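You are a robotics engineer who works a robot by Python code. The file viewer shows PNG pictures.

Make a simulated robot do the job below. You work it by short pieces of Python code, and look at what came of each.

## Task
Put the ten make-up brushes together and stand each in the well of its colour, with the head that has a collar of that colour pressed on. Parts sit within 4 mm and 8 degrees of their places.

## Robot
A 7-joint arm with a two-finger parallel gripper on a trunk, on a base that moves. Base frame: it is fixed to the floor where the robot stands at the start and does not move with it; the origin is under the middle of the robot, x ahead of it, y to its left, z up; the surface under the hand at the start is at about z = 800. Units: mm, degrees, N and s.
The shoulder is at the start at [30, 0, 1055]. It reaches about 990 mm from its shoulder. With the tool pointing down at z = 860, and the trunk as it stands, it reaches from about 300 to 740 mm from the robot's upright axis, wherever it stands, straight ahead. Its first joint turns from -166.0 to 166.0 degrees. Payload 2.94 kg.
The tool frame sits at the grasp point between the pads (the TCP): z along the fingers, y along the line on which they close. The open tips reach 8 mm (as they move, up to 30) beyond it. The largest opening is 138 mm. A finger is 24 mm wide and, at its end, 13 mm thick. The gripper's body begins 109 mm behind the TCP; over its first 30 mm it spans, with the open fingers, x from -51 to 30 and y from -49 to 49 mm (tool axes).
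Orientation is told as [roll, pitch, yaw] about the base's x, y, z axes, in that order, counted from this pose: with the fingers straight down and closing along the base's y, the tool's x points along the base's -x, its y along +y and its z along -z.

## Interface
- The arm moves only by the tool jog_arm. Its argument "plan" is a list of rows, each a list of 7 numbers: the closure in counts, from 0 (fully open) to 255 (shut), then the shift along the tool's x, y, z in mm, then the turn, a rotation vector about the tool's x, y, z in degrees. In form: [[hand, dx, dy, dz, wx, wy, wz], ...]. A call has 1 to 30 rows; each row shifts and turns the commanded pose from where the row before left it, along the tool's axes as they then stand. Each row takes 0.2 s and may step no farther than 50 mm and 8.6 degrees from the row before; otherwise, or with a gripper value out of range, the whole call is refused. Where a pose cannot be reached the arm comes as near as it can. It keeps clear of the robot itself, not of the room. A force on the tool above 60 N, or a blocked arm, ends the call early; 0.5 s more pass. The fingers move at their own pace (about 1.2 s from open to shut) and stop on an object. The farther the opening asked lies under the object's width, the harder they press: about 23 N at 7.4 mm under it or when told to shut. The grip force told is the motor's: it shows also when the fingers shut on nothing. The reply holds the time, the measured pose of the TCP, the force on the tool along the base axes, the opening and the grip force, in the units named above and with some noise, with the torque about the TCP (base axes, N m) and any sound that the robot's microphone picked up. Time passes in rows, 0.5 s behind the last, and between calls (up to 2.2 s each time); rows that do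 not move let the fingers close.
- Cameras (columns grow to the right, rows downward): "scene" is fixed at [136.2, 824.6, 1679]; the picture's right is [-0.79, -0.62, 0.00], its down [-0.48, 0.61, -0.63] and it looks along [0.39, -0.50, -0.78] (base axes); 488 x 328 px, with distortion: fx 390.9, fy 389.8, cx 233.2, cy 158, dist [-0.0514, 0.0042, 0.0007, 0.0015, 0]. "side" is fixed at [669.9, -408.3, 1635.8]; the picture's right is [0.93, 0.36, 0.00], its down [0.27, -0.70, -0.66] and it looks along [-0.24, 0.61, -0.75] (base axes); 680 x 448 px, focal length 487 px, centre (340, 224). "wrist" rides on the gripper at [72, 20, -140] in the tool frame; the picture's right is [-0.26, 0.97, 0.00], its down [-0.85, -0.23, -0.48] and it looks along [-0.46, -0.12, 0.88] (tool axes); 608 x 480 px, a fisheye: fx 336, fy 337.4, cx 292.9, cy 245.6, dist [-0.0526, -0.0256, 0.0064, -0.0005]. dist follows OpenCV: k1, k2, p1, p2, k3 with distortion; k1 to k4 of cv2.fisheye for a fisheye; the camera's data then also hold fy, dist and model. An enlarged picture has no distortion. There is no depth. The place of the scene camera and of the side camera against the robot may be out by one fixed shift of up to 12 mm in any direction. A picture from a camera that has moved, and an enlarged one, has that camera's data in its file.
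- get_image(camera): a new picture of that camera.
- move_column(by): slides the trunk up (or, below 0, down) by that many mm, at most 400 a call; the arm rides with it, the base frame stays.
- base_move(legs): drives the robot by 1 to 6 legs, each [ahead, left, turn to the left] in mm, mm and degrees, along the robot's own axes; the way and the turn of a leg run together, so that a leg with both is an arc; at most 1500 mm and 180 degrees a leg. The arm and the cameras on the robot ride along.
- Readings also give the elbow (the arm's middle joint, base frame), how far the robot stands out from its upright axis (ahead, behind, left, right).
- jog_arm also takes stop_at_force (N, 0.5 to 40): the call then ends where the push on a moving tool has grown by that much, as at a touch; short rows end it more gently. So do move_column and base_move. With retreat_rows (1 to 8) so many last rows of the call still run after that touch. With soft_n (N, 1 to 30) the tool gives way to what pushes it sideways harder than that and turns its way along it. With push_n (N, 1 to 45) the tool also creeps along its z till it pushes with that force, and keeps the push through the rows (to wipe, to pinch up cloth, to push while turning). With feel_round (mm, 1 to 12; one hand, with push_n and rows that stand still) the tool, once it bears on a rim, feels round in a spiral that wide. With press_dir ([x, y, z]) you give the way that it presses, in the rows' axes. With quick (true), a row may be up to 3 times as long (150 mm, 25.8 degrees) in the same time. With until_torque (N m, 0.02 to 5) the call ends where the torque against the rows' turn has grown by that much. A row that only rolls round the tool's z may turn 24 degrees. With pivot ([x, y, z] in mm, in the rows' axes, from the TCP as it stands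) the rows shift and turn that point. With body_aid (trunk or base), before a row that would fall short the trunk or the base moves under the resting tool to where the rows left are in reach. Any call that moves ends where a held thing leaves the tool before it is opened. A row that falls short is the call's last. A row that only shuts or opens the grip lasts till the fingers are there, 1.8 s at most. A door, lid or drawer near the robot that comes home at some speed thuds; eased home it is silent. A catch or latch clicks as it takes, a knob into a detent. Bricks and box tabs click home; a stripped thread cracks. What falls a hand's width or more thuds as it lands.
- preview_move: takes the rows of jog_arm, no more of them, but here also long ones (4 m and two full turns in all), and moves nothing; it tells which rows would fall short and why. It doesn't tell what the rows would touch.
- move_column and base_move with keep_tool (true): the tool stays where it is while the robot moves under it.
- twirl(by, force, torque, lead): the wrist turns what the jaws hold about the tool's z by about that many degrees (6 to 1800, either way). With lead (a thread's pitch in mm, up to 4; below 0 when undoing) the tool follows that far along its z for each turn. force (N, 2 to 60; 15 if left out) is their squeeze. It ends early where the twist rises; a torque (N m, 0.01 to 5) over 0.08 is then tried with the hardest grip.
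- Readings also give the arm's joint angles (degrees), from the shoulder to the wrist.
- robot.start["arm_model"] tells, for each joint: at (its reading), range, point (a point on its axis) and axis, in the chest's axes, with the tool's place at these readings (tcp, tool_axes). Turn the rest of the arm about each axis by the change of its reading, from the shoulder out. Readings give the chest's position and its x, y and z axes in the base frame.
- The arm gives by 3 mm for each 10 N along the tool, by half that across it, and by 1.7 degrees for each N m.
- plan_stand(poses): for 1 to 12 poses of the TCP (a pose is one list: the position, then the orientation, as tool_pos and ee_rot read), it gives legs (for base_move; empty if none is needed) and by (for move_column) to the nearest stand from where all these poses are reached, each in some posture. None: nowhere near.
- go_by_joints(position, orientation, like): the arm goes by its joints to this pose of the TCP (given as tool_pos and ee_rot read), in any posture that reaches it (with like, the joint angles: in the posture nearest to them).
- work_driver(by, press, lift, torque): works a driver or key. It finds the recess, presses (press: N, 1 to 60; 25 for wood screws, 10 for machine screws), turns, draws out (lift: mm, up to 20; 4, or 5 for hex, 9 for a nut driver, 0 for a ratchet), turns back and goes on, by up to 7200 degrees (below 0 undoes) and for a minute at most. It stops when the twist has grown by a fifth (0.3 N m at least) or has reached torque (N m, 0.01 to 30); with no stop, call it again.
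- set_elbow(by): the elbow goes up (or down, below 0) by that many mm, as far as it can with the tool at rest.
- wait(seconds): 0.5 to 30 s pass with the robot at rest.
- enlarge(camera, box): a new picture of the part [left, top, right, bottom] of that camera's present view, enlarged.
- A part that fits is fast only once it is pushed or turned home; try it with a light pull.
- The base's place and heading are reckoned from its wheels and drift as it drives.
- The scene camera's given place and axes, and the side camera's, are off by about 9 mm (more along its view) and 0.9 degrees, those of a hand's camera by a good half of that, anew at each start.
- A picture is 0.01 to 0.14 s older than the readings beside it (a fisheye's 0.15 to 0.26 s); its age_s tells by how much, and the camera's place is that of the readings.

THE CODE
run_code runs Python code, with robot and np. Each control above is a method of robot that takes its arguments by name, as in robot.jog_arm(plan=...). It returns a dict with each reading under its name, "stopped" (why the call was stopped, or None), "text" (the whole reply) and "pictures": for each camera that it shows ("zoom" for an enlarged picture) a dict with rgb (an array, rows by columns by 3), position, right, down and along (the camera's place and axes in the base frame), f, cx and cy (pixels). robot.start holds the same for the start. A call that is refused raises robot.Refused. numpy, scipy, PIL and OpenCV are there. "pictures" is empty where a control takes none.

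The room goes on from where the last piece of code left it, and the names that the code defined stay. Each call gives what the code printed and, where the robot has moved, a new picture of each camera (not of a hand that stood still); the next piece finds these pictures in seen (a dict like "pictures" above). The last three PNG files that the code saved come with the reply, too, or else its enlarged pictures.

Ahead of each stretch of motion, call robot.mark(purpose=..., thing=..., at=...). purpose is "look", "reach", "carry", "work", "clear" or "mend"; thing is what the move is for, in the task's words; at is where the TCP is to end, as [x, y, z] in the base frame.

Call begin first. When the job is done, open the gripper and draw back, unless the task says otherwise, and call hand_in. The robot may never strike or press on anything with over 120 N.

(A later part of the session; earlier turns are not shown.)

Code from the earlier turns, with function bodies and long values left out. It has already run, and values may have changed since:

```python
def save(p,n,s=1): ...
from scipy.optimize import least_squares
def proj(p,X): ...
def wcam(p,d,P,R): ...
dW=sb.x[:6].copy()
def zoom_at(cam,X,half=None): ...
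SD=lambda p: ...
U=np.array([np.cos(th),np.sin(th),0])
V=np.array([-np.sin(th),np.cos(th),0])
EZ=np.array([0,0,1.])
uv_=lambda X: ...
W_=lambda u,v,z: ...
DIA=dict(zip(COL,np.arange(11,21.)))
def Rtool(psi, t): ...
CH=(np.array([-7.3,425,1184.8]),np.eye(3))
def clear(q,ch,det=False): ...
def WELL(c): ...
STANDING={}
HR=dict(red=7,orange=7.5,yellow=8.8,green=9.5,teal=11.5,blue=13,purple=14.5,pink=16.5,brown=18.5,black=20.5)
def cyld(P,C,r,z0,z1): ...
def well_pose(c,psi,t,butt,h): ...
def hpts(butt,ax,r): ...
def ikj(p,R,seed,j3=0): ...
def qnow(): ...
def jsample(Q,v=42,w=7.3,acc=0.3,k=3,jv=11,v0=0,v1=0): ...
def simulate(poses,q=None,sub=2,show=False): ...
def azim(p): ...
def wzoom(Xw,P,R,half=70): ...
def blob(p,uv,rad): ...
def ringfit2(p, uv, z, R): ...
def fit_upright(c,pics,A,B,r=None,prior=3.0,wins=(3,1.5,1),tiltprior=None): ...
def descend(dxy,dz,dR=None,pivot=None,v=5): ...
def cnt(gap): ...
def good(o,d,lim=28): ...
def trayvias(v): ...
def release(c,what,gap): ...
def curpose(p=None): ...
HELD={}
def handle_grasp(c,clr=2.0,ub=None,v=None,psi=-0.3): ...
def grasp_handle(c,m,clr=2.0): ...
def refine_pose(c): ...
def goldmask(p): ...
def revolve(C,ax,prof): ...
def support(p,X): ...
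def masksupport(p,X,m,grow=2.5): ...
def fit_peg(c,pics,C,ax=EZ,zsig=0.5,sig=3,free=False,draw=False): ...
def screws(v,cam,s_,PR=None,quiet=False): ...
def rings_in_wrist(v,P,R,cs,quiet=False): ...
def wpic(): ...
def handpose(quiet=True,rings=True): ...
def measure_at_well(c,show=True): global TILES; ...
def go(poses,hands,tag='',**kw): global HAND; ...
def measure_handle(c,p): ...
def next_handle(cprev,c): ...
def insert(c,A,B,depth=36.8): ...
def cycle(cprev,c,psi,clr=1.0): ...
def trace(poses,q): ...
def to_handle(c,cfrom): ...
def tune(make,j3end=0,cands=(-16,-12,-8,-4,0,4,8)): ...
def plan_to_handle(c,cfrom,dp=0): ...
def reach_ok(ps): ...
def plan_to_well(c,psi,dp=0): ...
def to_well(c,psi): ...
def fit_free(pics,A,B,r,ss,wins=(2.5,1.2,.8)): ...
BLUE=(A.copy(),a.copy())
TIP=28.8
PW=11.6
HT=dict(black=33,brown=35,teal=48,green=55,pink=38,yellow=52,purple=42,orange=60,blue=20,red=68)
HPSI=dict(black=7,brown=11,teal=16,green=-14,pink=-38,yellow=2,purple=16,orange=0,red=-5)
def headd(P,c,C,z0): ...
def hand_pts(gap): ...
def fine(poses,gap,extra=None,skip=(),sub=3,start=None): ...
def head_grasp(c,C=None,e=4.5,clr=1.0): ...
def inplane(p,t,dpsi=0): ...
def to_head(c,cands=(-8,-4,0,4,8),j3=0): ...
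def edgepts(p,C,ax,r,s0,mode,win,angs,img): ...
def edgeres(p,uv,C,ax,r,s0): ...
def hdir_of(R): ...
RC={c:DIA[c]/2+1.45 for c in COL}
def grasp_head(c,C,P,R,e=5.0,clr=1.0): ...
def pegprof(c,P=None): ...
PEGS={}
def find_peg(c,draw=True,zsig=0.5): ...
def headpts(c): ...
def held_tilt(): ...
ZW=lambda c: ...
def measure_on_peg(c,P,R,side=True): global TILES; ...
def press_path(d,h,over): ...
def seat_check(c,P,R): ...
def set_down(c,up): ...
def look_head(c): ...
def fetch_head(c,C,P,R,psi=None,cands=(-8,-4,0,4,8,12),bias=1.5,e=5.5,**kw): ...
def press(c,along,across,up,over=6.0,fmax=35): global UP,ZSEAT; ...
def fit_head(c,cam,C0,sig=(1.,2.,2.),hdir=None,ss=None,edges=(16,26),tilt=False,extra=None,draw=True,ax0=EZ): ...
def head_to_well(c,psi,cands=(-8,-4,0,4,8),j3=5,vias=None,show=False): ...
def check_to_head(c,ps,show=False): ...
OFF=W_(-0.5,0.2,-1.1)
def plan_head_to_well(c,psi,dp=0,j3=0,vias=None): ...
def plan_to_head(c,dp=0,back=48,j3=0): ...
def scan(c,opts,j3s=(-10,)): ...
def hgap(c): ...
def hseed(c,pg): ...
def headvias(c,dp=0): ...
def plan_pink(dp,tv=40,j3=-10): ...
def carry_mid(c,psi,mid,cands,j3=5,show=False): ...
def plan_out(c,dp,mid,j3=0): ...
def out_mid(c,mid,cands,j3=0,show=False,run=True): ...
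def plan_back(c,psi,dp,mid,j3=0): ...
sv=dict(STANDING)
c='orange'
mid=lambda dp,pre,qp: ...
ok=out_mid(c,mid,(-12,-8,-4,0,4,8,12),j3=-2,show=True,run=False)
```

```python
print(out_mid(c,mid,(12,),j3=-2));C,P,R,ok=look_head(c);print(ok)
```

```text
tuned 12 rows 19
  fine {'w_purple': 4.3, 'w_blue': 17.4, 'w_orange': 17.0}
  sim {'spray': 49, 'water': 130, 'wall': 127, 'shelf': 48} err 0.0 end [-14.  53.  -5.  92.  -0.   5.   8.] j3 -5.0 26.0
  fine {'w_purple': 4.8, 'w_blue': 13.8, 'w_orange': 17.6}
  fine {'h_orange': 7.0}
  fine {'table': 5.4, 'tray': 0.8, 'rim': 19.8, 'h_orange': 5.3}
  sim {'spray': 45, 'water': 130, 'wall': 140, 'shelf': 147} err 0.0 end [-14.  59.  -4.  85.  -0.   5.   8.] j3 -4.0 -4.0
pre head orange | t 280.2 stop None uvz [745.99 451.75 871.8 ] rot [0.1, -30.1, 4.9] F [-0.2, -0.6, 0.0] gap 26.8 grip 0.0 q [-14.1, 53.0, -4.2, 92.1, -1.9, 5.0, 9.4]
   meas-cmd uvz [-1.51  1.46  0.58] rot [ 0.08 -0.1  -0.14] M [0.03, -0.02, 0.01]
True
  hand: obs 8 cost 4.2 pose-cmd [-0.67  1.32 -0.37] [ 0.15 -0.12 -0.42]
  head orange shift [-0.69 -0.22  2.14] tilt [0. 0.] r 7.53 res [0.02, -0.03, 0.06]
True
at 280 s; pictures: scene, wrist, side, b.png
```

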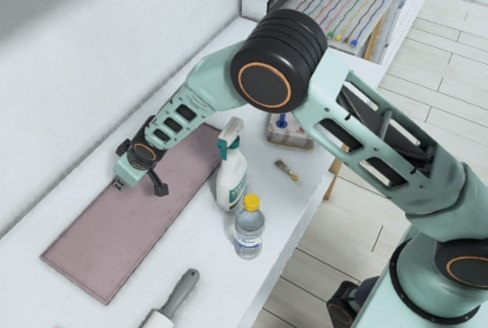

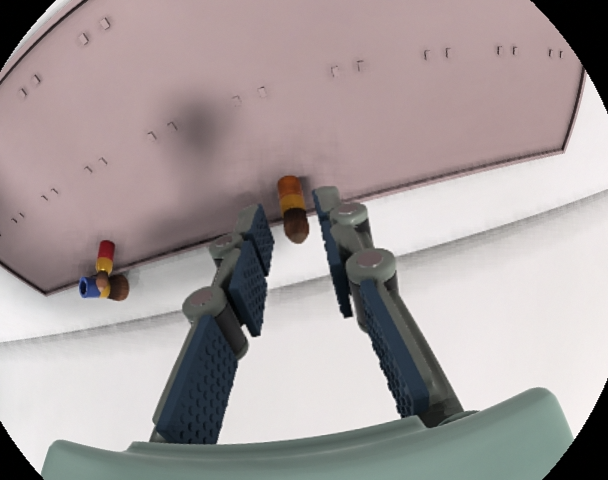

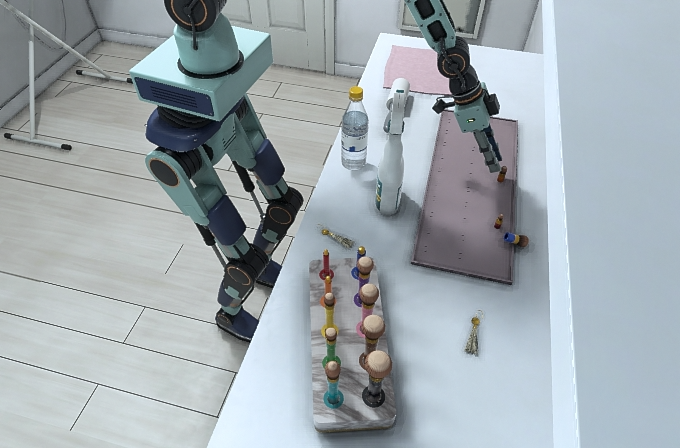

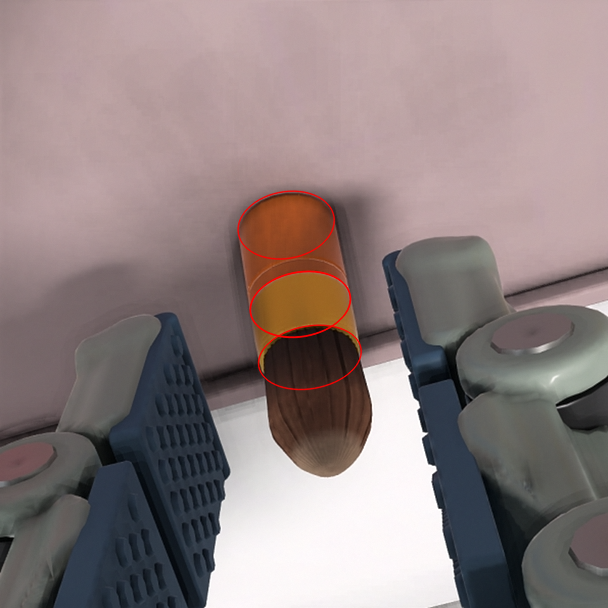

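```python
pb2=wcam(wzoom(BLUE[0]+BLUE[1]*25,P,R,60),dW,P,R)
h=hdir_of(R)
r=grasp_head(c,C+h*2.0-EZ*1.1,P,R,e=5.0,clr=1.2)
assert r['stopped'] is None and abs(r['finger_gap']-2*RC[c]-.7)<1.6,'grip'
mid=lambda dp,p0,qa:[ikj(p0+EZ*150+U*5,Rtool(HPSI[c],63),qa,qa[2]),inplane(W_(785,300,1010),63,dp/2),inplane(W_(720,110,1030),60,dp)]
J3W=3;HIGH=95
carry_mid(c,azim(WELL(c))+1,mid,(-12,-8,-4,0,4,8,12),j3=3,show=True)
P,R=handpose(rings=False);C1,ax1=measure_on_peg(c,P,R)
```

```text
grasp head orange | t 282.0 stop None uvz [767.09 449.63 839.8 ] rot [0.3, -29.9, 5.3] F [-0.1, -1.0, 0.4] gap 15.7 grip 22.5 q [-13.1, 59.3, -3.5, 85.3, -2.2, 5.6, 8.8]
   meas-cmd uvz [-1.62  1.41  1.85] rot [0.34 0.03 0.15] M [0.0, -0.03, -0.02]
  tuned 0 rows 20
    [769. 448. 848.] [-13.  58.  -4.  85.  -2.   7.   9.]
    [771. 448. 872.] [-13.  56.  -4.  86.  -2.   9.   9.]
    [773. 446. 910.] [-13.  52.  -3.  86.  -2.  14.   8.]
    [777. 434. 954.] [-11.  48.  -2.  84.  -2.  20.   7.]
    [781. 400. 986.] [-7. 46. -1. 81. -2. 26.  5.]
    [ 784.  355. 1000.] [-3. 45. -1. 79. -1. 28.  3.]
    [ 782.  309. 1007.] [ 1. 45. -0. 78. -0. 29.  1.]
    [ 775.  263. 1013.] [ 5. 45. -0. 78.  1. 29. -0.]
    [ 762.  218. 1018.] [ 9. 44. -1. 79.  1. 29. -1.]
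    [ 744.  175. 1024.] [13. 43. -1. 81.  2. 28. -2.]
    [ 719.  136. 1030.] [16. 41. -1. 83.  3. 27. -4.]
    [ 688.  101. 1036.] [20. 38. -1. 87.  4. 26. -5.]
    [ 652.   73. 1042.] [24. 35. -0. 91.  5. 24. -7.]
    [ 611.   49. 1047.] [28. 32. -0. 96.  6. 23. -9.]
    [ 568.   31. 1048.] [ 32.  29.   0. 101.   7.  21. -11.]
    [ 524.   17. 1045.] [ 36.  26.   0. 107.   8.  18. -12.]
    [ 483.    3. 1028.] [ 40.  25.   0. 112.  10.  14. -14.]
    [464.  -6. 998.] [ 42.  28.   1. 114.  11.   8. -14.]
    [460.  -8. 975.] [ 44.  30.   2. 115.  11.   5. -15.]
    [460.  -8. 965.] [ 44.  32.   3. 115.  11.   3. -15.]
  sim {'spray': 47, 'water': 135, 'wall': 122, 'shelf': 43} err 0.0 end [ 44.  32.   3. 115.  11.   3. -15.] j3 -4.0 3.0
  fine {'table': 8.0, 'tray': 3.4, 'rim': 19.9, 'w_orange': 7.9}
carry head orange | t 286.3 stop None uvz [459.86  -6.93 965.  ] rot [0.1, -30.2, -37.8] F [0.1, 0.1, 0.5] gap 15.7 grip 22.5 q [44.7, 31.5, 3.5, 115.7, 10.9, 2.8, -15.1]
   meas-cmd uvz [ 0.17  0.72 -0.07] rot [-0.04 -0.16  0.29] M [0.03, 0.04, 0.0]
  hand: obs 8 cost 2.8 pose-cmd [-1.37  1.4  -1.4 ] [-0.07 -0.29  0.25]
  peg in wrist view: across 0.14 height -2.48 r 6.26 res 0.08
  head orange shift [0.13 0.15 0.01] tilt [-0.34 -0.33] r 8.48 res [0.06, 0.09, -0.17, 0.05]
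  side before [ 1.51  0.36 -0.7  -0.73 -0.67 -0.72]
  head orange shift [ 0.98  0.05 -0.66] tilt [-0.26 -1.32] r 8.51 res [0.08, 0.04, -0.19, 0.08]
  side after [ 1.1   0.89 -0.19 -0.22 -0.16 -0.21]
  collar-peg (along, across, up) [-0.34  0.28 21.07] model [-1.32  0.24 21.73] tilt [-0.52 -1.4 ]
at 286 s; pictures: scene, wrist, side, a.png
```

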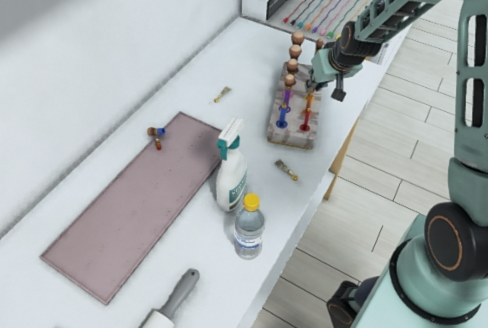

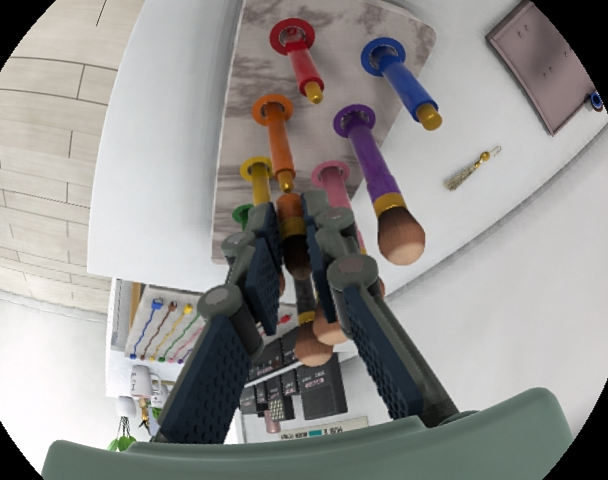

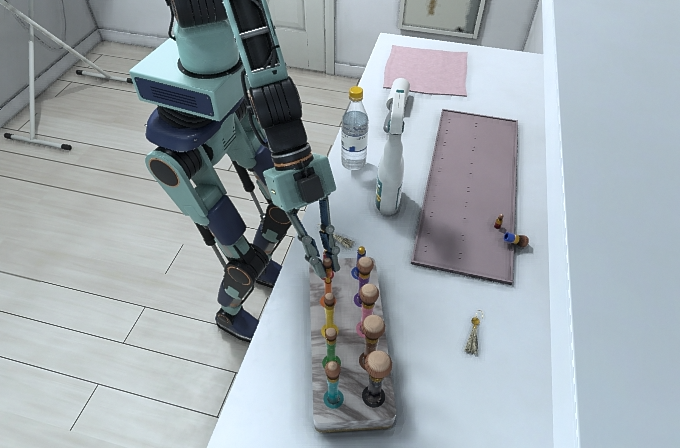

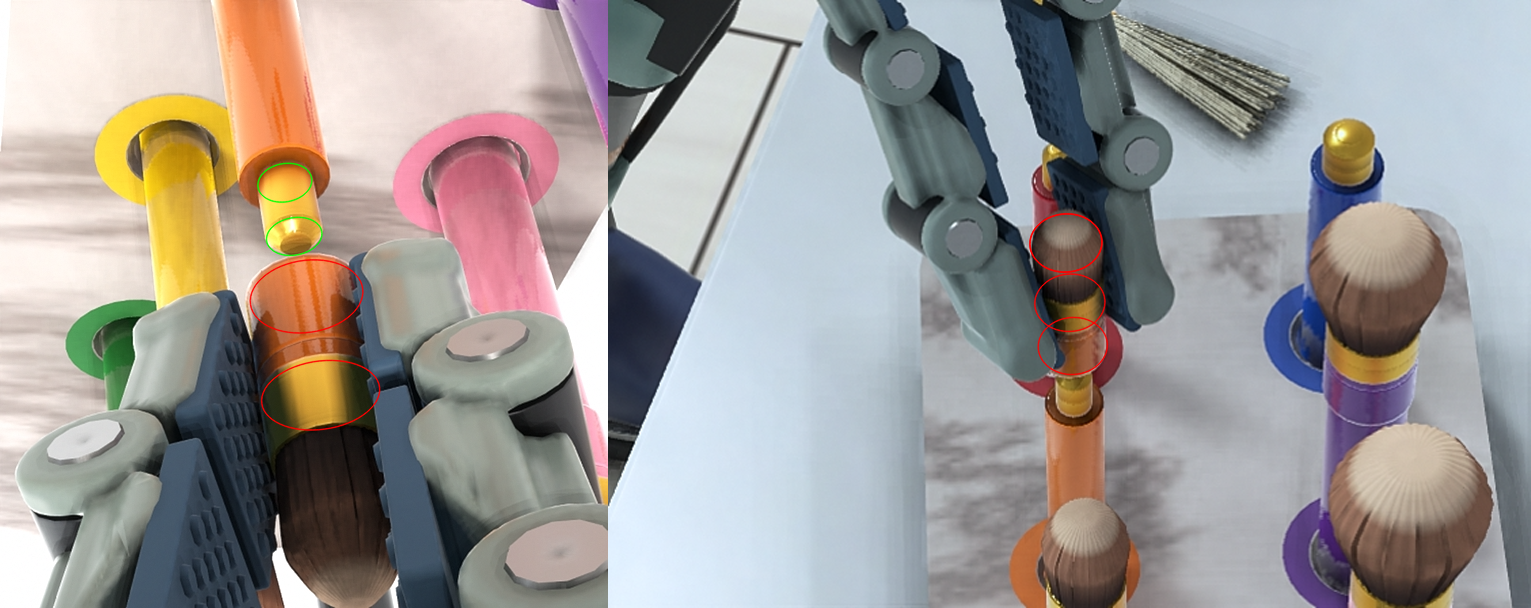

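```python
P,R=handpose(rings=False)
pw=wcam(wzoom(PEGS[c]+EZ*20,P,R,45),dW,P,R);sp=SD(zoom_at('side',PEGS[c]+EZ*20))
save(pw,'a.png');save(sp,'b.png',2)
```

```text
  hand: obs 8 cost 3.0 pose-cmd [-1.39  1.41 -1.42] [-0.07 -0.29  0.25]
at 286 s; pictures: a.png, b.png
```

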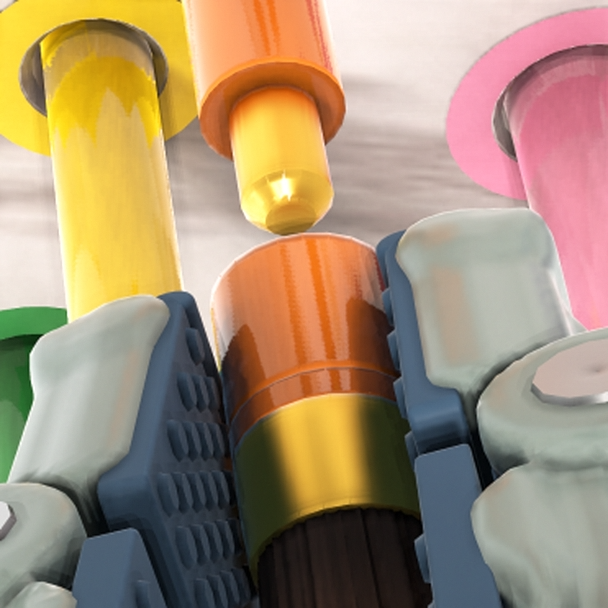

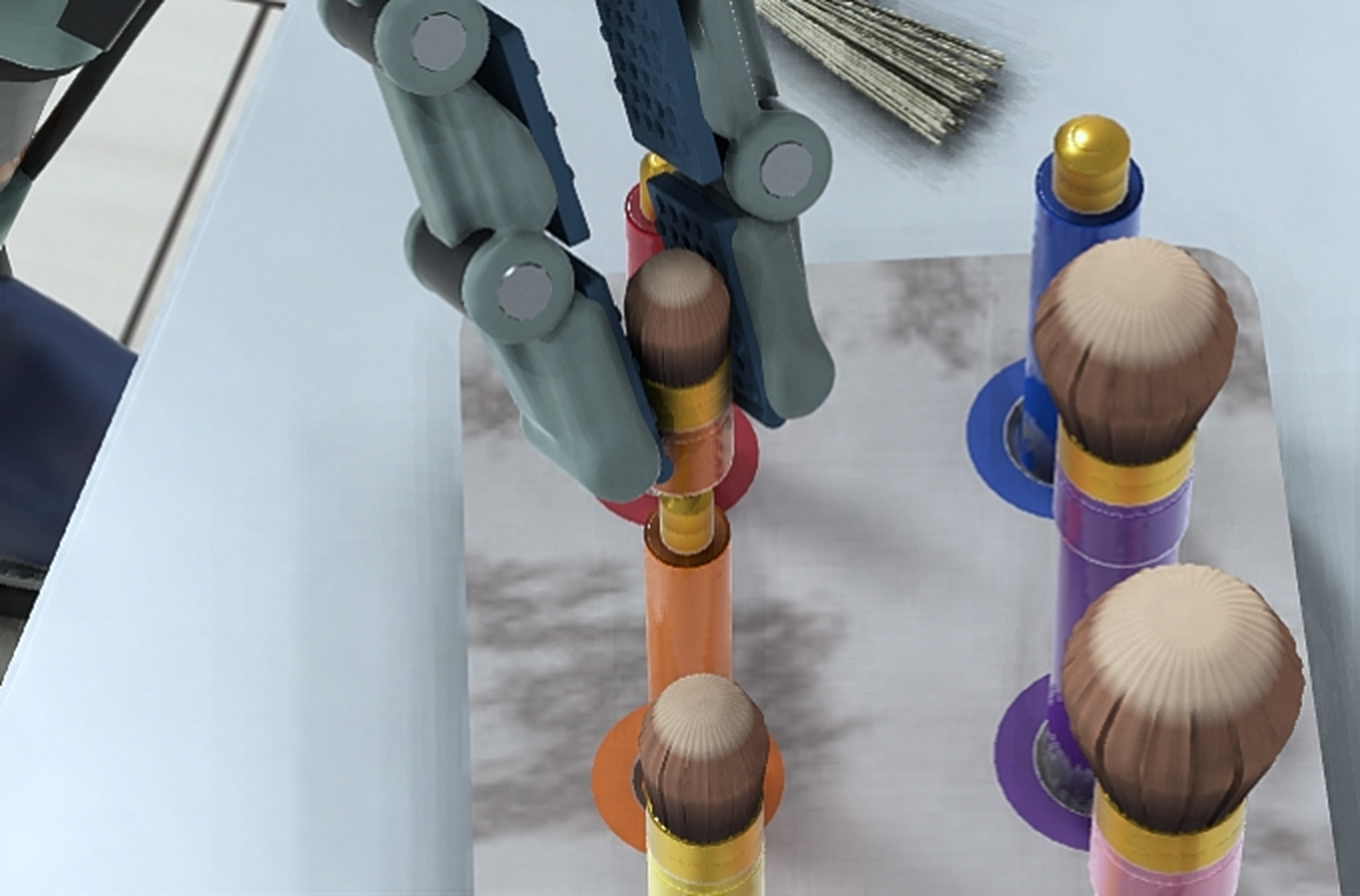

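```python
def circ_res(cam,uv,C,ax,r):
    e1=np.cross(ax,[0.3,0.5,0.81]);e1/=np.linalg.norm(e1);e2=np.cross(ax,e1);t=np.linspace(0,2*np.pi,720)
    X=C+r*(np.outer(np.cos(t),e1)+np.outer(np.sin(t),e2));Q=proj(cam,X);c0=proj(cam,C)[0];o=[]
    for p in uv:
        i=np.argmin(np.linalg.norm(Q-p,axis=1));tg=Q[(i+1)%719]-Q[(i-1)%719];n=np.array([tg[1],-tg[0]])/np.linalg.norm(tg);n*=np.sign(n@(Q[i]-c0));o.append(n@(p-Q[i]))
    return np.array(o)*np.linalg.norm(C-cam['position'])/cam['f']
def relfit(c,pw,sp,wpts,spts,P,R,k=2):
    h=hdir_of(R);Bm=np.array([h,np.cross(EZ,h),EZ]);C0=P+R@HELD['base'];ax0=R@HELD['ax']
    def f(x):
        A=PEGS[c]+x[:3]@Bm;Cc=C0+x[3:6]@Bm;a=ax0+x[6:8]@Bm[:2]/57.3;a/=np.linalg.norm(a);ow=x[8:11]@Bm;os_=x[11:14]@Bm;o=[]
        for cam,pts,of,kk,sg in((pw,wpts,ow,1,.12),(sp,spts,os_,k,.2)):
            for key,uv in pts.items():
                uv=(np.array(uv,float)+.5)/kk-.5
                if key=='sh': o.append(circ_res(cam,uv,A+of,EZ,DIA[c]/2+x[14])/sg)
                elif key=='tuft': o.append(circ_res(cam,uv,Cc+of+a*ZW(c),a,HR[c]+x[16])/sg/1.5)
                else: o.append(circ_res(cam,uv,Cc+of+a*key,a,RC[c]+x[15])/sg)
        o+=[x[:3]/.7,x[3:6]/2.,x[6:8]/1.,x[8:11]/1.5,x[11:14]/1.5,[(x[14]-.25)/.1,x[15]/.1,x[16]/.4]]
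        return np.concatenate(o)
    s=least_squares(f,np.zeros(17),loss='soft_l1');x=s.x;J=s.jac;cov=np.linalg.inv(J.T@J);Dm=np.zeros((3,17));Dm[:,3:6]=np.eye(3);Dm[:,:3]=-np.eye(3)
    rel=Bm@(C0-PEGS[c])+x[3:6]-x[:3];print('rel',rel,'sd',np.sqrt(np.diag(Dm@cov@Dm.T)),'tilt',np.degrees(Bm@ax0)[:2]+x[6:8],'\n x',x,'\n res',s.fun[:-17].round(1));return rel
wp={'sh':[(200,115),(204,95),(225,72),(270,62),(310,66),(335,84),(345,107),(341,130),(330,146),(230,160),(208,143)],0:[(213,300),(222,273),(245,251),(280,237),(315,233),(350,238),(375,249)],16:[(240,440),(265,412),(300,397),(340,393),(375,398)],26:[(262,550),(290,522),(330,510),(370,507),(410,516)]}
spp={'sh':[(644,540),(731,538),(688,567),(660,560),(718,558)],0:[(690,495),(655,487),(720,487),(733,465)],16:[(690,432),(660,428),(720,423)],26:[(680,388),(650,381),(715,376)],'tuft':[(625,305),(730,305)]}
rel=relfit(c,pw,sp,wp,spp,P,R)
```

```text
rel [-0.26  0.01 20.  ] sd [0.17 0.12 0.23] tilt [-0.79 -0.67] 
 x [-0.3   0.16  0.12  0.79 -0.2   0.39 -0.53 -0.6  -3.15  0.52  0.74  0.54  0.12  0.08  0.32 -0.08 -0.02] 
 res [-0.6  2.1  3.6 -0.3 -0.3 -1.3 -0.4  1.3  2.5 -0.6 -1.  -0.5  0.   0.6  0.  -0.5 -0.6  0.2  0.   2.5  2.7  1.3  0.2 -3.7  0.1 -0.5 -0.8 -1.8  1.8  0.7 -0.9
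  0.3  0.2 -0.1 -0.3  2.  -0.6  1.1  0.5  3.4 -1.4 -1.  -1.4  0.1 -0.1]
at 286 s; pictures: none, as the robot has not moved
```

```python
ok=press('orange',-0.3,0.1,20.4,over=6.5);print(ok)
```

```text
fine {}
slide on orange | t 287.8 stop None uvz [458.4   -6.55 952.2 ] rot [0.3, -30.4, -37.8] F [-0.4, 0.1, 4.6] gap 15.7 grip 23.2 q [45.5, 33.3, 4.3, 115.6, 10.7, 0.9, -15.3]
   meas-cmd uvz [-1.44  1.39  2.03] rot [-0.06 -0.43  0.39] M [-0.04, -0.06, -0.03]
press home orange | t 289.4 stop None uvz [459.94  -7.95 945.5 ] rot [0.1, -31.1, -37.9] F [-1.2, 0.5, 15.4] gap 15.7 grip 22.7 q [45.8, 34.4, 4.8, 115.7, 10.5, -0.8, -15.3]
   meas-cmd uvz [ 0.1  -0.01  7.33] rot [-0.68 -0.8   0.19] M [-0.07, -0.09, 0.01] heard: snap
pull orange | t 290.5 stop None uvz [460.58  -7.63 948.3 ] rot [0.2, -30.1, -37.9] F [-0.4, -0.2, 0.3] gap 15.7 grip 23.5 q [45.4, 33.7, 4.3, 115.4, 10.6, 0.9, -15.2]
   meas-cmd uvz [ 0.75  0.31 -0.37] rot [ 0.09 -0.15  0.24] M [0.01, 0.0, 0.04]
  hand: obs 8 cost 2.3 pose-cmd [-1.1   0.97 -1.64] [ 0.06 -0.21  0.32]
  head orange shift [-0.15  0.16 -0.  ] tilt [-0. -0.] r 8.49 res [0.05, -0.06, 0.0]
  collar above its seat 3.1 gold visible mm 0.0
True
at 290 s; pictures: scene, wrist, side, c.png
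```

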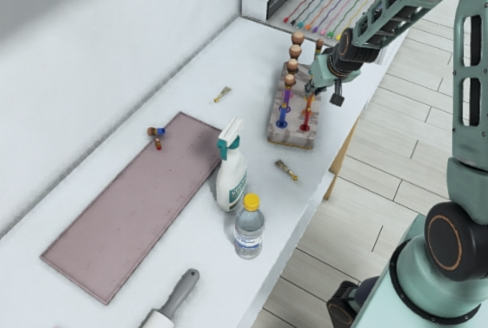

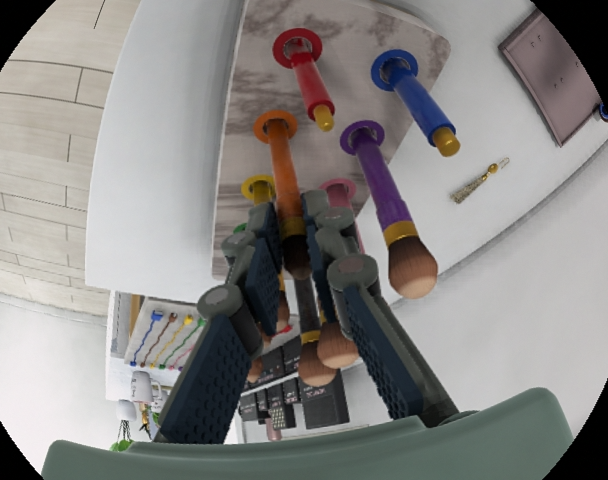

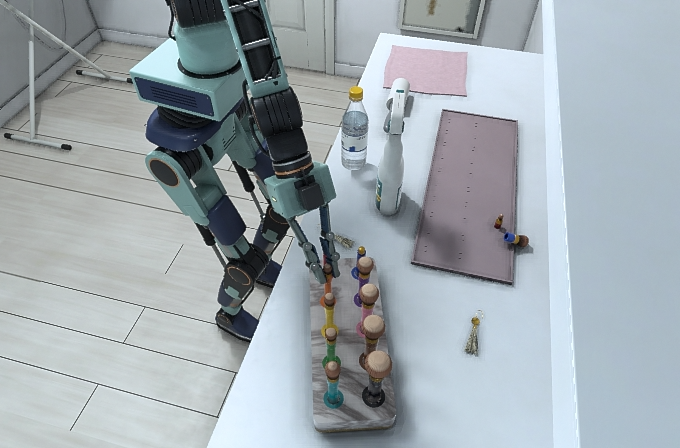

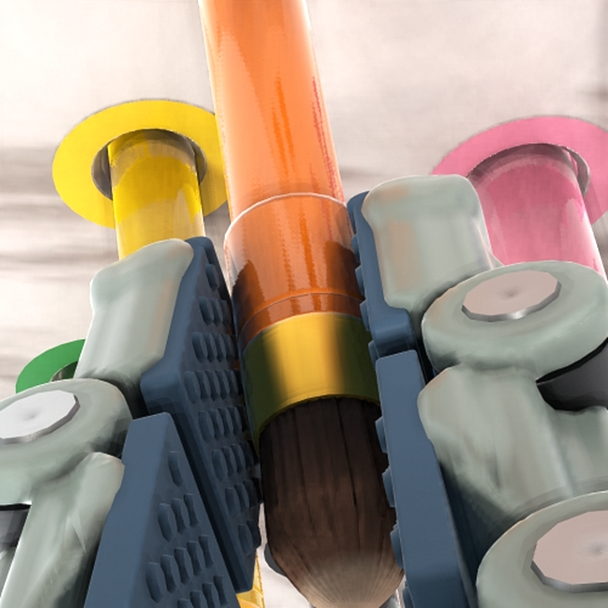

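```python
set_down('orange',3.4)
scan('red',[(-5,68),(-10,68),(-10,72),(-15,68),(-20,66),(-25,62),(-30,58),(-10,75)],j3s=(-15,-5,5))
```

```text
release orange | t 291.5 stop None uvz [460.3   -7.49 944.4 ] rot [0.3, -29.8, -38.0] F [-1.0, -0.4, -0.3] gap 26.7 grip 0.1 q [45.5, 34.2, 4.4, 115.2, 10.6, 1.0, -15.2]
   meas-cmd uvz [ 0.46  0.45 -0.87] rot [ 0.36 -0.    0.18] M [-0.02, 0.0, 0.0]
red -5 68 (-15, [-5, 64, -15, 73, 34, 25, -30], 42, 164) (-5, [1, 63, -5, 73, 16, 23, -18], 42, 167) (5, [7, 63, 5, 73, -4, 22, -4], 41, 167)   fine {'table': 5.4, 'tray': 0.8, 'rim': 17.9, 'h_red': 4.8, 'l_blue': 11.9}
red -10 68 (-15, [-6, 64, -15, 73, 30, 24, -21], 43, 162) (-5, [0, 63, -5, 73, 10, 22, -8], 43, 166) (5, [6, 63, 5, 73, -10, 22, 7], 42, 166)   fine {'table': 5.4, 'tray': 0.8, 'rim': 15.9, 'h_red': 4.8, 'l_blue': 12.4}
red -10 72 (-15, [-5, 66, -15, 67, 24, 31, -15], 53, 168) (-5, [0, 65, -5, 67, 8, 30, -5], 54, 173) (5, [6, 65, 5, 67, -8, 30, 5], 53, 176)   fine {'table': 5.4, 'tray': 0.8, 'rim': 15.7, 'h_red': 4.9, 'l_blue': 12.5}
red -15 68 (-15, [-7, 64, -15, 73, 24, 23, -10], 44, 161) (-5, [-1, 63, -5, 73, 5, 22, 3], 44, 165) (5, [5, 63, 5, 73, -15, 23, 17], 43, 168)   fine {'table': 5.4, 'tray': 0.8, 'rim': 14.1, 'h_red': 4.9, 'l_blue': 13.3}
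red -20 66 (-15, [-8, 64, -15, 75, 19, 20, 0], 39, 156) (-5, [-2, 63, -5, 75, -3, 19, 16], 40, 159) (5, [4, 63, 5, 75, -24, 20, 32], 39, 161)   fine {'table': 5.4, 'tray': 0.8, 'rim': 12.6, 'h_red': 4.9, 'l_blue': 14.4}
red -25 62 (-15, [-10, 63, -15, 79, 10, 13, 15], 29, 145) (-5, [-5, 62, -7, 79, -16, 13, 36], 29, 147) (5, [2, 62, 3, 79, -42, 16, 55], 29, 149)   fine {'table': 5.4, 'tray': 0.8, 'rim': 11.8, 'h_red': 4.9, 'l_blue': 15.3}
red -30 58 (-15, [-14, 63, -18, 82, -4, 9, 36], 18, 133) (-5, [-10, 62, -12, 82, -30, 10, 59], 18, 134) (5, [-2, 61, 0, 82, -62, 15, 82], 18, 136)   fine {'table': 5.4, 'tray': 0.8, 'rim': 11.5, 'h_red': 4.9, 'l_blue': 16.8}
red -10 75 (-15, [-5, 68, -15, 62, 22, 37, -12], 58, 170) (-5, [1, 67, -5, 62, 7, 36, -4], 59, 174) (5, [6, 67, 5, 62, -7, 36, 4], 58, 177)   fine {'table': 5.4, 'tray': 0.8, 'rim': 15.7, 'h_red': 4.9, 'l_blue': 12.4}
at 292 s; pictures: scene, wrist, side
```

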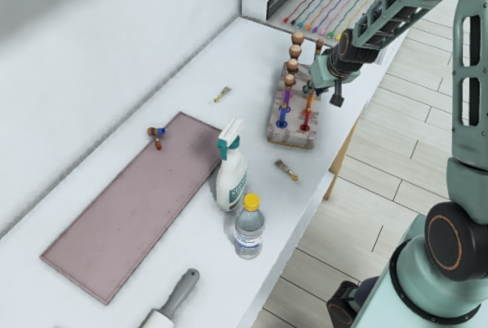

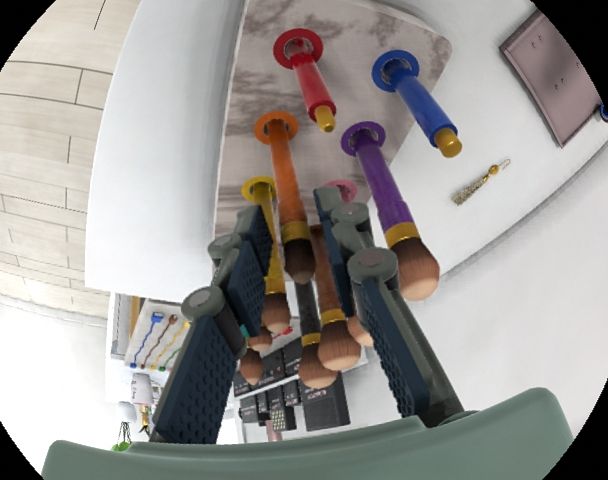

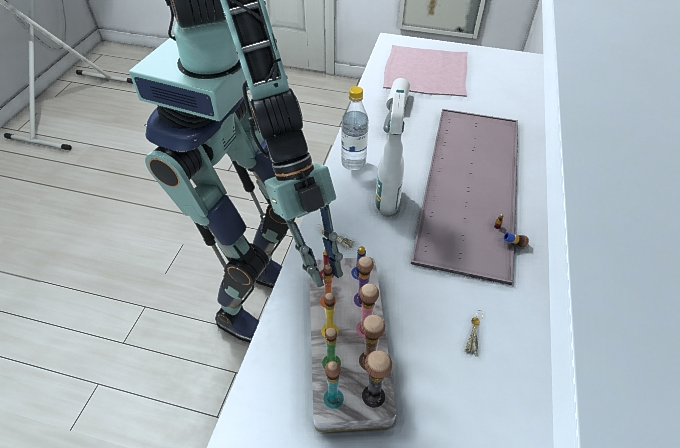

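```python
c='red';HT[c]=69;HPSI[c]=-12
mid=lambda dp,pre,qp:[inplane(W_(560,50,1040),60,dp/2),inplane(W_(725,150,1010),66,dp),ikj(pre+EZ*110+U*18-V*10,Rtool(HPSI[c],70),qp,0)]
ok=out_mid(c,mid,(-8,-4,0,4,8,12),j3=0,show=True);print(ok)
if ok: C,P,R,ok=look_head(c);print(ok)
```

```text
tuned 8 rows 17
  fine {'w_orange': 5.2}
    [457.  -5. 953.] [ 45.  33.   3. 116.  11.   1. -15.]
    [451.   2. 972.] [ 44.  29.   3. 118.  11.   3. -15.]
    [ 449.   13. 1003.] [ 43.  24.   2. 119.  11.   7. -15.]
    [ 482.   26. 1026.] [ 40.  23.   2. 115.  10.  12. -14.]
    [ 525.   37. 1033.] [ 36.  26.   2. 110.   9.  15. -14.]
    [ 568.   51. 1034.] [ 33.  29.   3. 104.   7.  19. -14.]
    [ 608.   69. 1032.] [ 30.  32.   3.  98.   6.  22. -13.]
    [ 647.   91. 1027.] [ 27.  36.   3.  92.   5.  26. -13.]
    [ 682.  118. 1020.] [ 23.  40.   3.  86.   4.  29. -12.]
    [ 712.  150. 1012.] [ 19.  43.   3.  81.   3.  32. -10.]
    [ 737.  186. 1003.] [15. 46.  3. 76.  2. 35. -8.]
    [754. 226. 992.] [10. 48.  2. 74.  1. 37. -4.]
    [762. 264. 971.] [ 6. 50.  0. 74. -0. 36. -0.]
    [757. 289. 936.] [ 3. 52. -0. 76. -0. 32.  2.]
    [753. 297. 904.] [ 2. 54. -1. 78. -0. 27.  3.]
    [754. 298. 883.] [ 2. 56. -1. 78. -0. 25.  3.]
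    [756. 298. 874.] [ 2. 57. -1. 77. -0. 24.  3.]
  sim {'spray': 60, 'water': 169, 'wall': 143, 'shelf': 50} err 0.0 end [ 2. 57. -1. 77. -0. 24.  3.] j3 -1.0 3.0
  fine {'w_orange': 4.8}
  fine {'h_red': 6.2}
  fine {'table': 5.4, 'tray': 0.8, 'rim': 15.3, 'h_red': 5.4, 'l_blue': 12.7}
  sim {'spray': 46, 'water': 169, 'wall': 135, 'shelf': 120} err 0.0 end [ 2. 63. -1. 72. -0. 24.  3.] j3 -1.0 -1.0
pre head red | t 295.3 stop None uvz [756.28 298.81 874.7 ] rot [0.4, -20.9, -4.9] F [0.1, -0.5, -0.2] gap 25.0 grip 0.2 q [2.6, 57.4, -0.1, 77.3, -0.6, 24.4, 2.6]
   meas-cmd uvz [-0.08  1.17  0.55] rot [0.39 0.02 0.15] M [-0.02, -0.02, 0.01]
True
  hand: obs 8 cost 1.4 pose-cmd [-0.45  1.58 -1.06] [0.37 0.05 0.09]
  head red shift [0.11 0.34 1.51] tilt [0. 0.] r 7.08 res [0.02, -0.01]
True
at 295 s; pictures: scene, wrist, side, b.png
```

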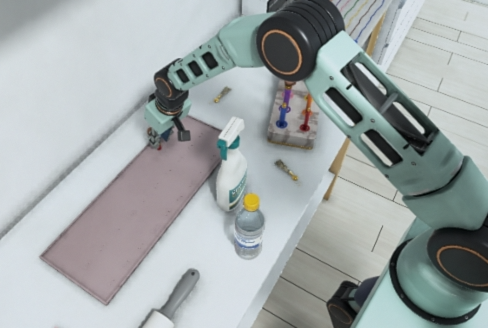

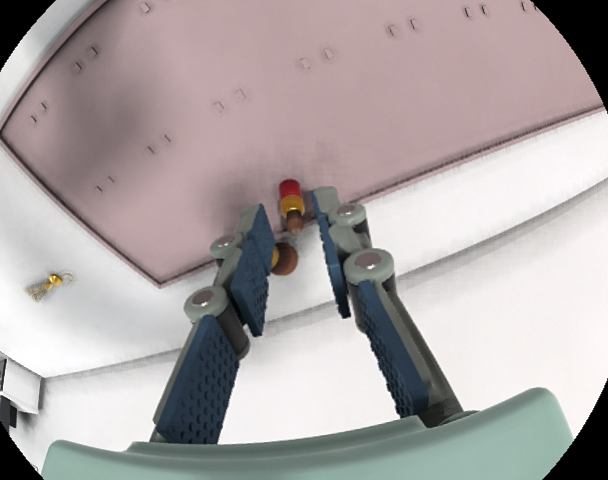

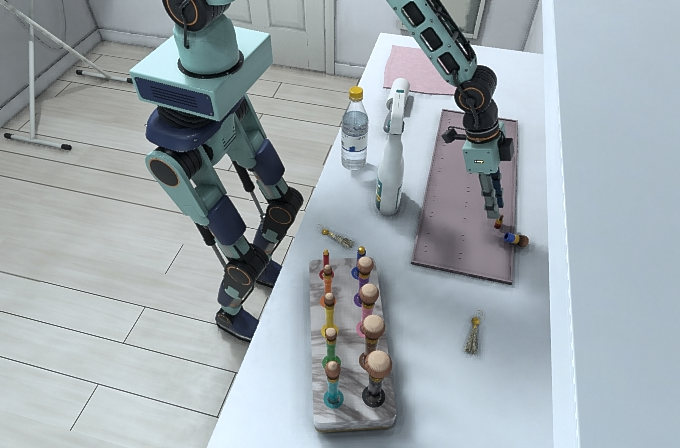

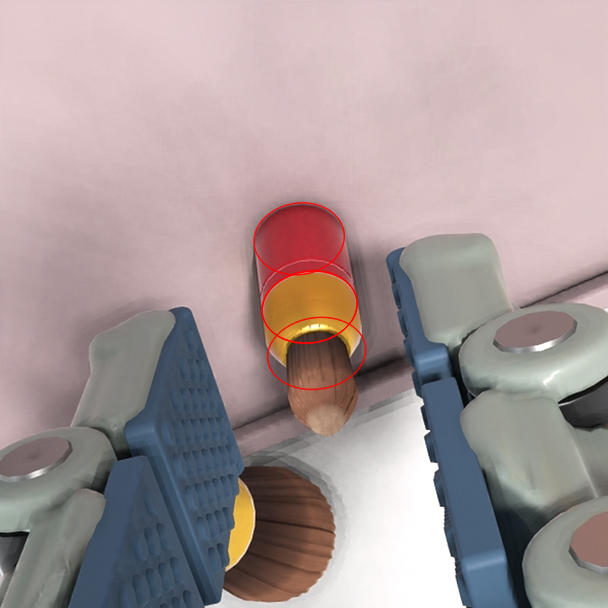

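```python
h=hdir_of(R)
r=grasp_head(c,C+h*1.3-EZ*.8,P,R,e=5.5,clr=1.2)
assert r['stopped'] is None and abs(r['finger_gap']-2*RC[c]-.7)<1.6,'grip'
mid=lambda dp,p0,qa:[ikj(p0+EZ*135-V*20,Rtool(HPSI[c]-1,69),qa,qa[2]),inplane(W_(700,130,1005),69,dp)]
J3W=3;HIGH=70
carry_mid(c,azim(WELL(c))+1,mid,(-8,-4,0,4,8),j3=3,show=True)
P,R=handpose(rings=False);C1,ax1=measure_on_peg(c,P,R)
pw=wcam(wzoom(PEGS[c]+EZ*20,P,R,45),dW,P,R);sp=SD(zoom_at('side',PEGS[c]+EZ*20))
save(pw,'b.png');save(sp,'c.png',2)
```

```text
grasp head red | t 297.1 stop None uvz [772.19 293.8  839.8 ] rot [0.0, -21.1, -4.8] F [0.7, 0.2, 0.9] gap 14.1 grip 23.0 q [2.4, 63.4, -0.5, 71.6, -0.8, 23.9, 2.8]
   meas-cmd uvz [0.4  0.47 1.19] rot [ 0.16 -0.07  0.15] M [0.01, 0.01, -0.02]
  tuned 0 rows 16
    [772. 293. 848.] [ 2. 63. -1. 71. -1. 25.  3.]
    [773. 292. 870.] [ 2. 60. -1. 72. -1. 27.  3.]
    [773. 286. 905.] [ 3. 57. -1. 73. -1. 30.  3.]
    [768. 268. 945.] [ 5. 53. -1. 73. -0. 33.  2.]
    [756. 234. 972.] [ 8. 50. -1. 74.  0. 36.  1.]
    [736. 196. 988.] [11. 47. -1. 75.  1. 36. -0.]
    [710. 161. 999.] [15. 45. -1. 79.  2. 36. -2.]
    [ 678.  130. 1008.] [18. 41. -1. 83.  3. 35. -3.]
    [ 641.  106. 1016.] [22. 38. -1. 88.  4. 33. -5.]
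    [ 600.   88. 1023.] [25. 34. -1. 94.  4. 32. -6.]
    [ 556.   75. 1027.] [ 28.  30.  -2. 101.   5.  30.  -8.]
    [ 511.   67. 1027.] [ 31.  26.  -2. 107.   6.  27. -10.]
    [ 468.   58. 1020.] [ 34.  23.  -3. 113.   7.  24. -11.]
    [446.  49. 996.] [ 36.  24.  -3. 116.   8.  19. -11.]
    [443.  47. 974.] [ 37.  27.  -2. 117.   9.  15. -12.]
    [442.  48. 965.] [ 37.  28.  -2. 118.   9.  14. -12.]
  sim {'spray': 50, 'water': 172, 'wall': 132, 'shelf': 54} err 0.0 end [ 37.  28.  -2. 118.   9.  14. -12.] j3 -3.0 -1.0
  fine {'table': 8.1, 'tray': 3.5, 'rim': 15.8, 'w_red': 7.9, 'l_blue': 12.1}
carry head red | t 300.8 stop None uvz [442.12  48.08 964.2 ] rot [0.2, -20.9, -35.2] F [1.1, -0.6, 0.1] gap 14.1 grip 22.8 q [37.6, 27.8, -1.6, 117.8, 9.5, 13.7, -12.6]
   meas-cmd uvz [-0.26  0.46 -1.17] rot [ 0.16 -0.1   0.09] M [0.01, 0.01, 0.01]
  hand: obs 8 cost 1.5 pose-cmd [-1.89  1.06 -1.84] [ 0.12 -0.11  0.13]
  peg in wrist view: across 0.67 height -0.76 r 5.47 res 0.11
  head red shift [-0.26 -0.76 -0.68] tilt [0.03 1.48] r 6.91 res [0.08, 0.04, 0.02]
  side before [ 0.93  0.1  -0.04 -0.14 -0.14 -0.18]
  head red shift [-0.26 -0.74 -0.73] tilt [0.01 0.46] r 6.9 res [0.09, 0.01, 0.03]
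  side after [ 0.15  0.19  0.04 -0.09 -0.11 -0.16]
  collar-peg (along, across, up) [-1.87 -1.58 19.14] model [-1.61 -0.84 19.87] tilt [0.01 0.47]
at 301 s; pictures: scene, wrist, side, a.png, b.png, c.png
```

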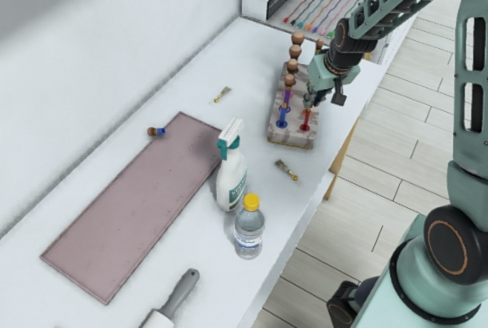

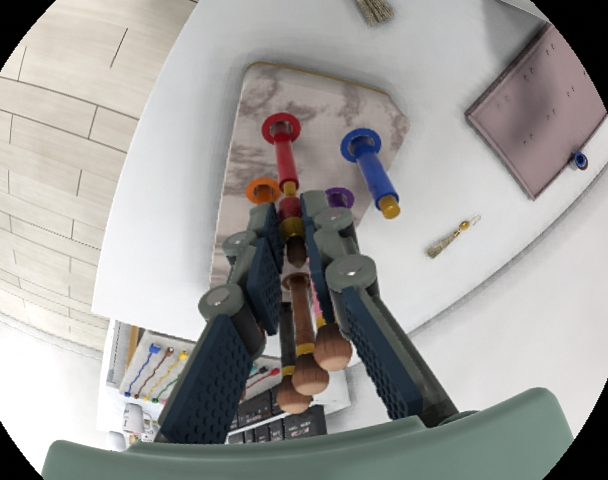

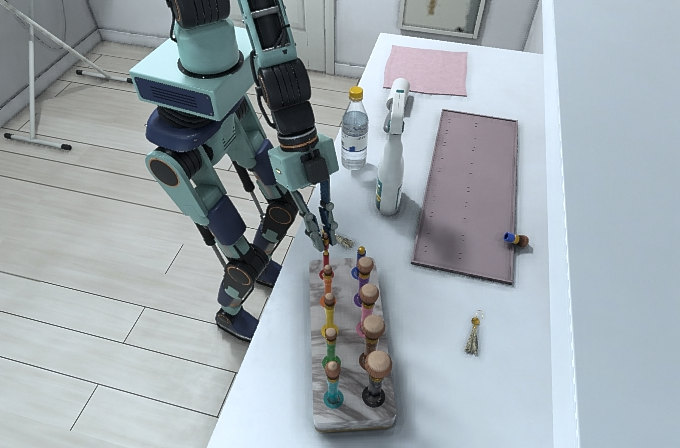

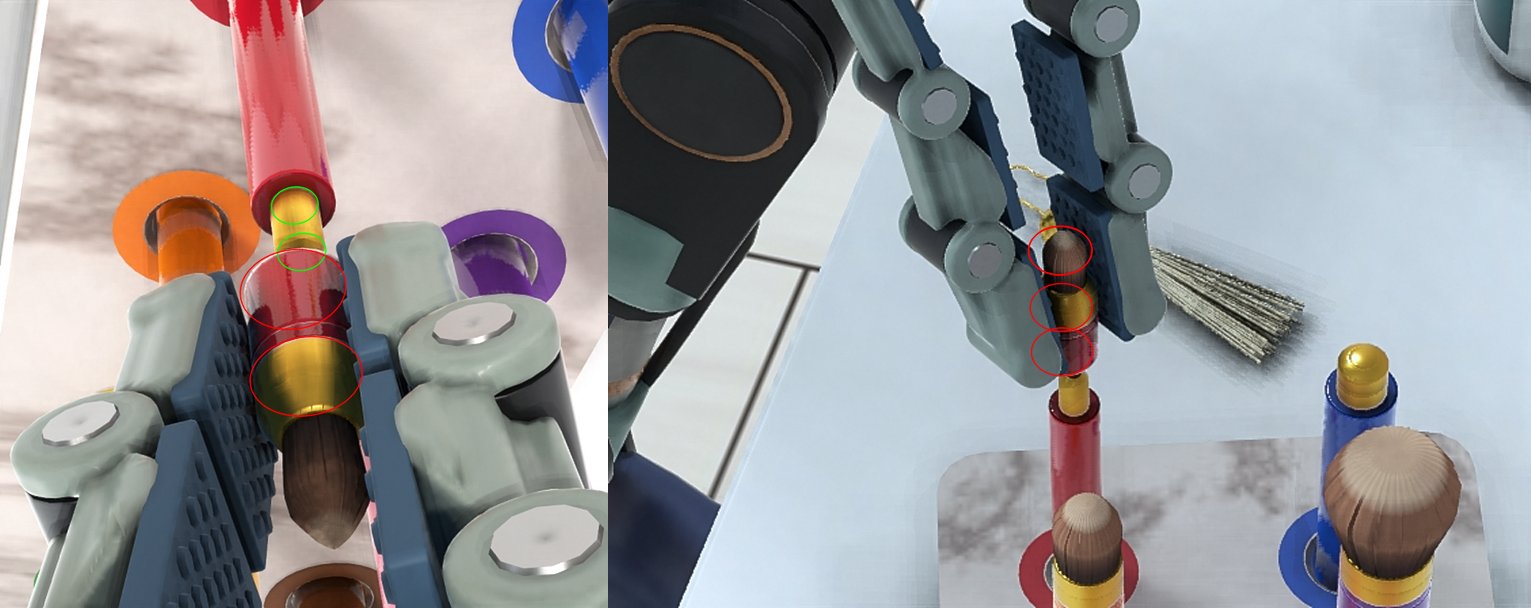

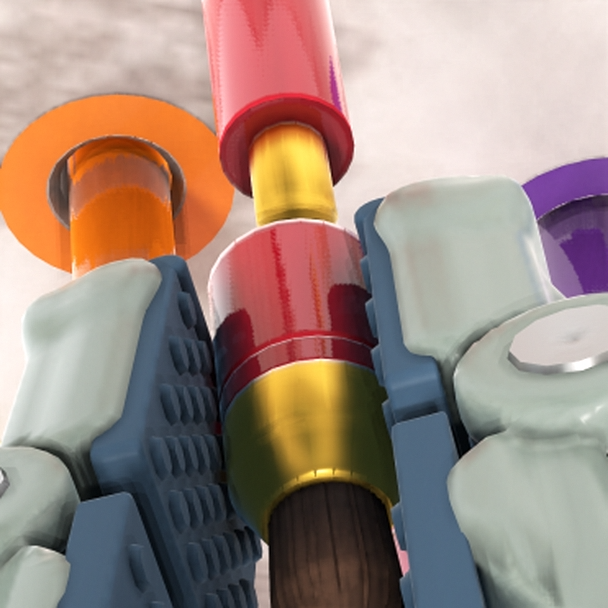

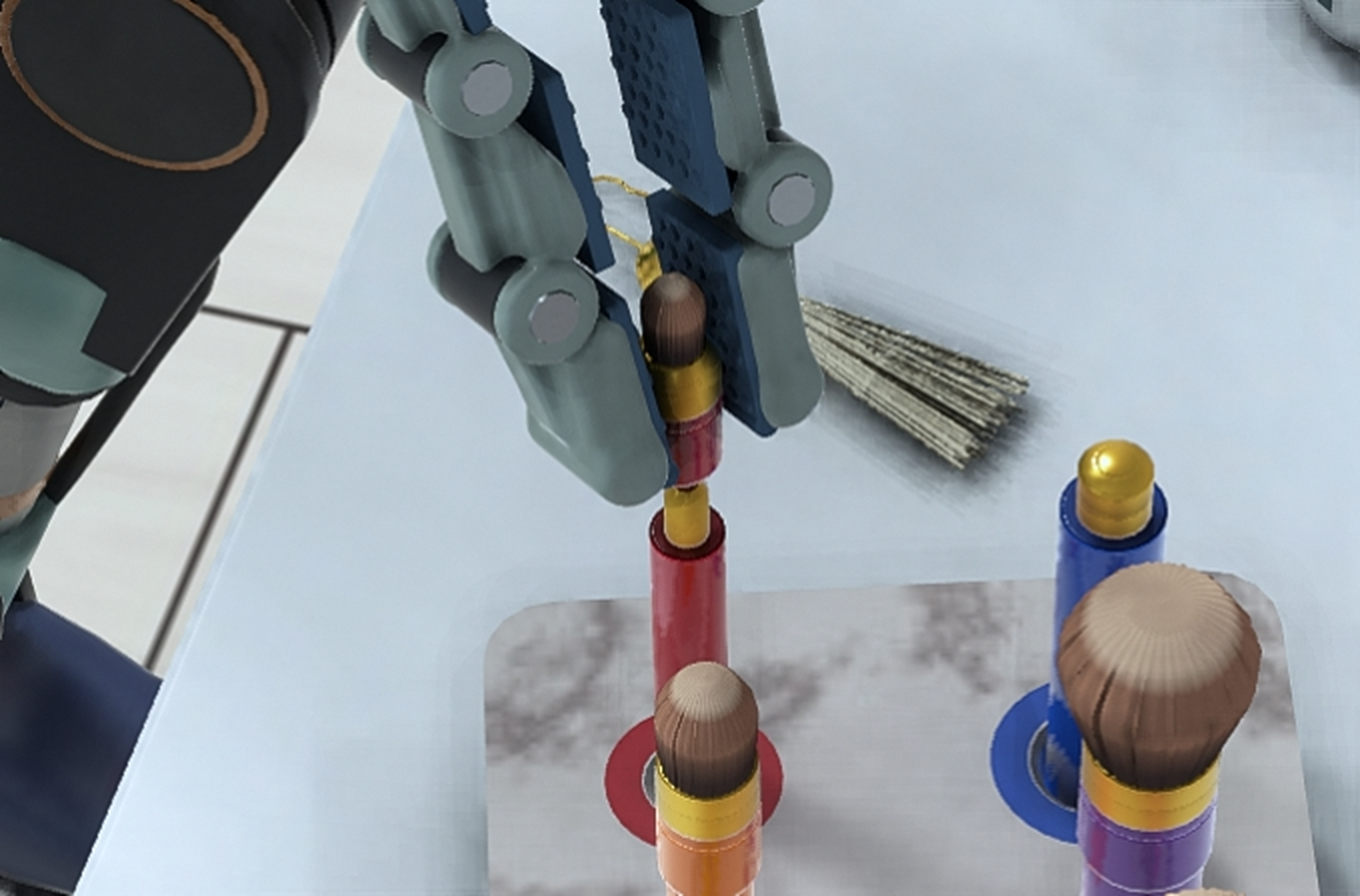

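```python
HR['red']=4.8
wp={'sh':[(218,148),(224,122),(245,102),(283,93),(320,100),(345,121),(354,148),(348,174),(335,190),(250,196),(228,178)],0:[(209,285),(218,258),(240,236),(272,222),(300,219),(330,223),(355,237)],16:[(226,415),(245,385),(275,366),(310,359),(345,362),(372,374)]}
spp={'sh':[(650,534),(725,531),(688,557),(664,551),(712,551)],0:[(690,487),(710,477),(721,455)],16:[(690,421),(712,410),(670,417)],'tuft':[(641,312),(706,310)]}
rel=relfit(c,pw,sp,wp,spp,P,R);HR['red']=7
```

```text
rel [-0.97 -0.94 18.17] sd [0.15 0.11 0.23] tilt [ 0.13 -0.09] 
 x [-0.25  0.24  0.22  0.39 -0.53 -0.87  0.13 -0.1  -0.84  0.41  0.26 -0.12  0.36  0.27  0.5  -0.1   0.17] 
 res [-0.3  2.4  2.8  0.4 -0.8 -1.5  0.2  2.9  4.2 -0.2 -1.1 -0.1 -0.1  0.1  0.2 -0.   0.4 -0.2 -0.6  0.1  0.8  0.2 -0.4 -1.4  0.1 -0.6 -0.2 -0.1  0.5  0.3  0.3
 -0.6 -0.1  0.9 -4.5  0.1  0.2]
at 301 s; pictures: none, as the robot has not moved
```

```python
ok=press('red',-1.1,-1.0,18.7,over=6.5);print(ok)
```

```text
fine {}
slide on red | t 302.2 stop None uvz [441.46  48.46 952.9 ] rot [0.1, -21.1, -35.2] F [-0.6, -0.2, 4.5] gap 14.1 grip 23.4 q [38.0, 29.4, -1.1, 117.9, 9.7, 11.9, -12.9]
   meas-cmd uvz [-2.41  0.85  0.73] rot [-0.04 -0.18  0.05] M [-0.04, -0.05, -0.03]
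press home red | t 303.8 stop None uvz [443.    46.26 946.8 ] rot [0.0, -21.5, -35.1] F [-0.4, 0.4, 12.3] gap 14.1 grip 22.7 q [38.3, 30.4, -0.6, 118.0, 9.9, 10.3, -13.1]
   meas-cmd uvz [-0.87 -1.36  6.63] rot [-0.38 -0.42  0.12] M [-0.07, -0.08, 0.01] heard: snap
pull red | t 304.9 stop None uvz [442.93  48.88 949.5 ] rot [0.2, -20.9, -35.1] F [-0.2, -0.2, -0.9] gap 14.1 grip 23.0 q [37.9, 29.7, -1.0, 117.9, 9.7, 11.7, -12.8]
   meas-cmd uvz [-0.94  1.27 -1.17] rot [ 0.16 -0.1   0.19] M [0.02, -0.01, -0.01]
  hand: obs 8 cost 1.8 pose-cmd [-1.89  1.61 -1.84] [ 0.19 -0.08  0.19]
  head red shift [-0.05  0.19  0.09] tilt [-0. -0.] r 7.81 res [0.05, -0.03]
  collar above its seat 4.6 gold visible mm 0.0
True
at 305 s; pictures: scene, wrist, side, c.png
```

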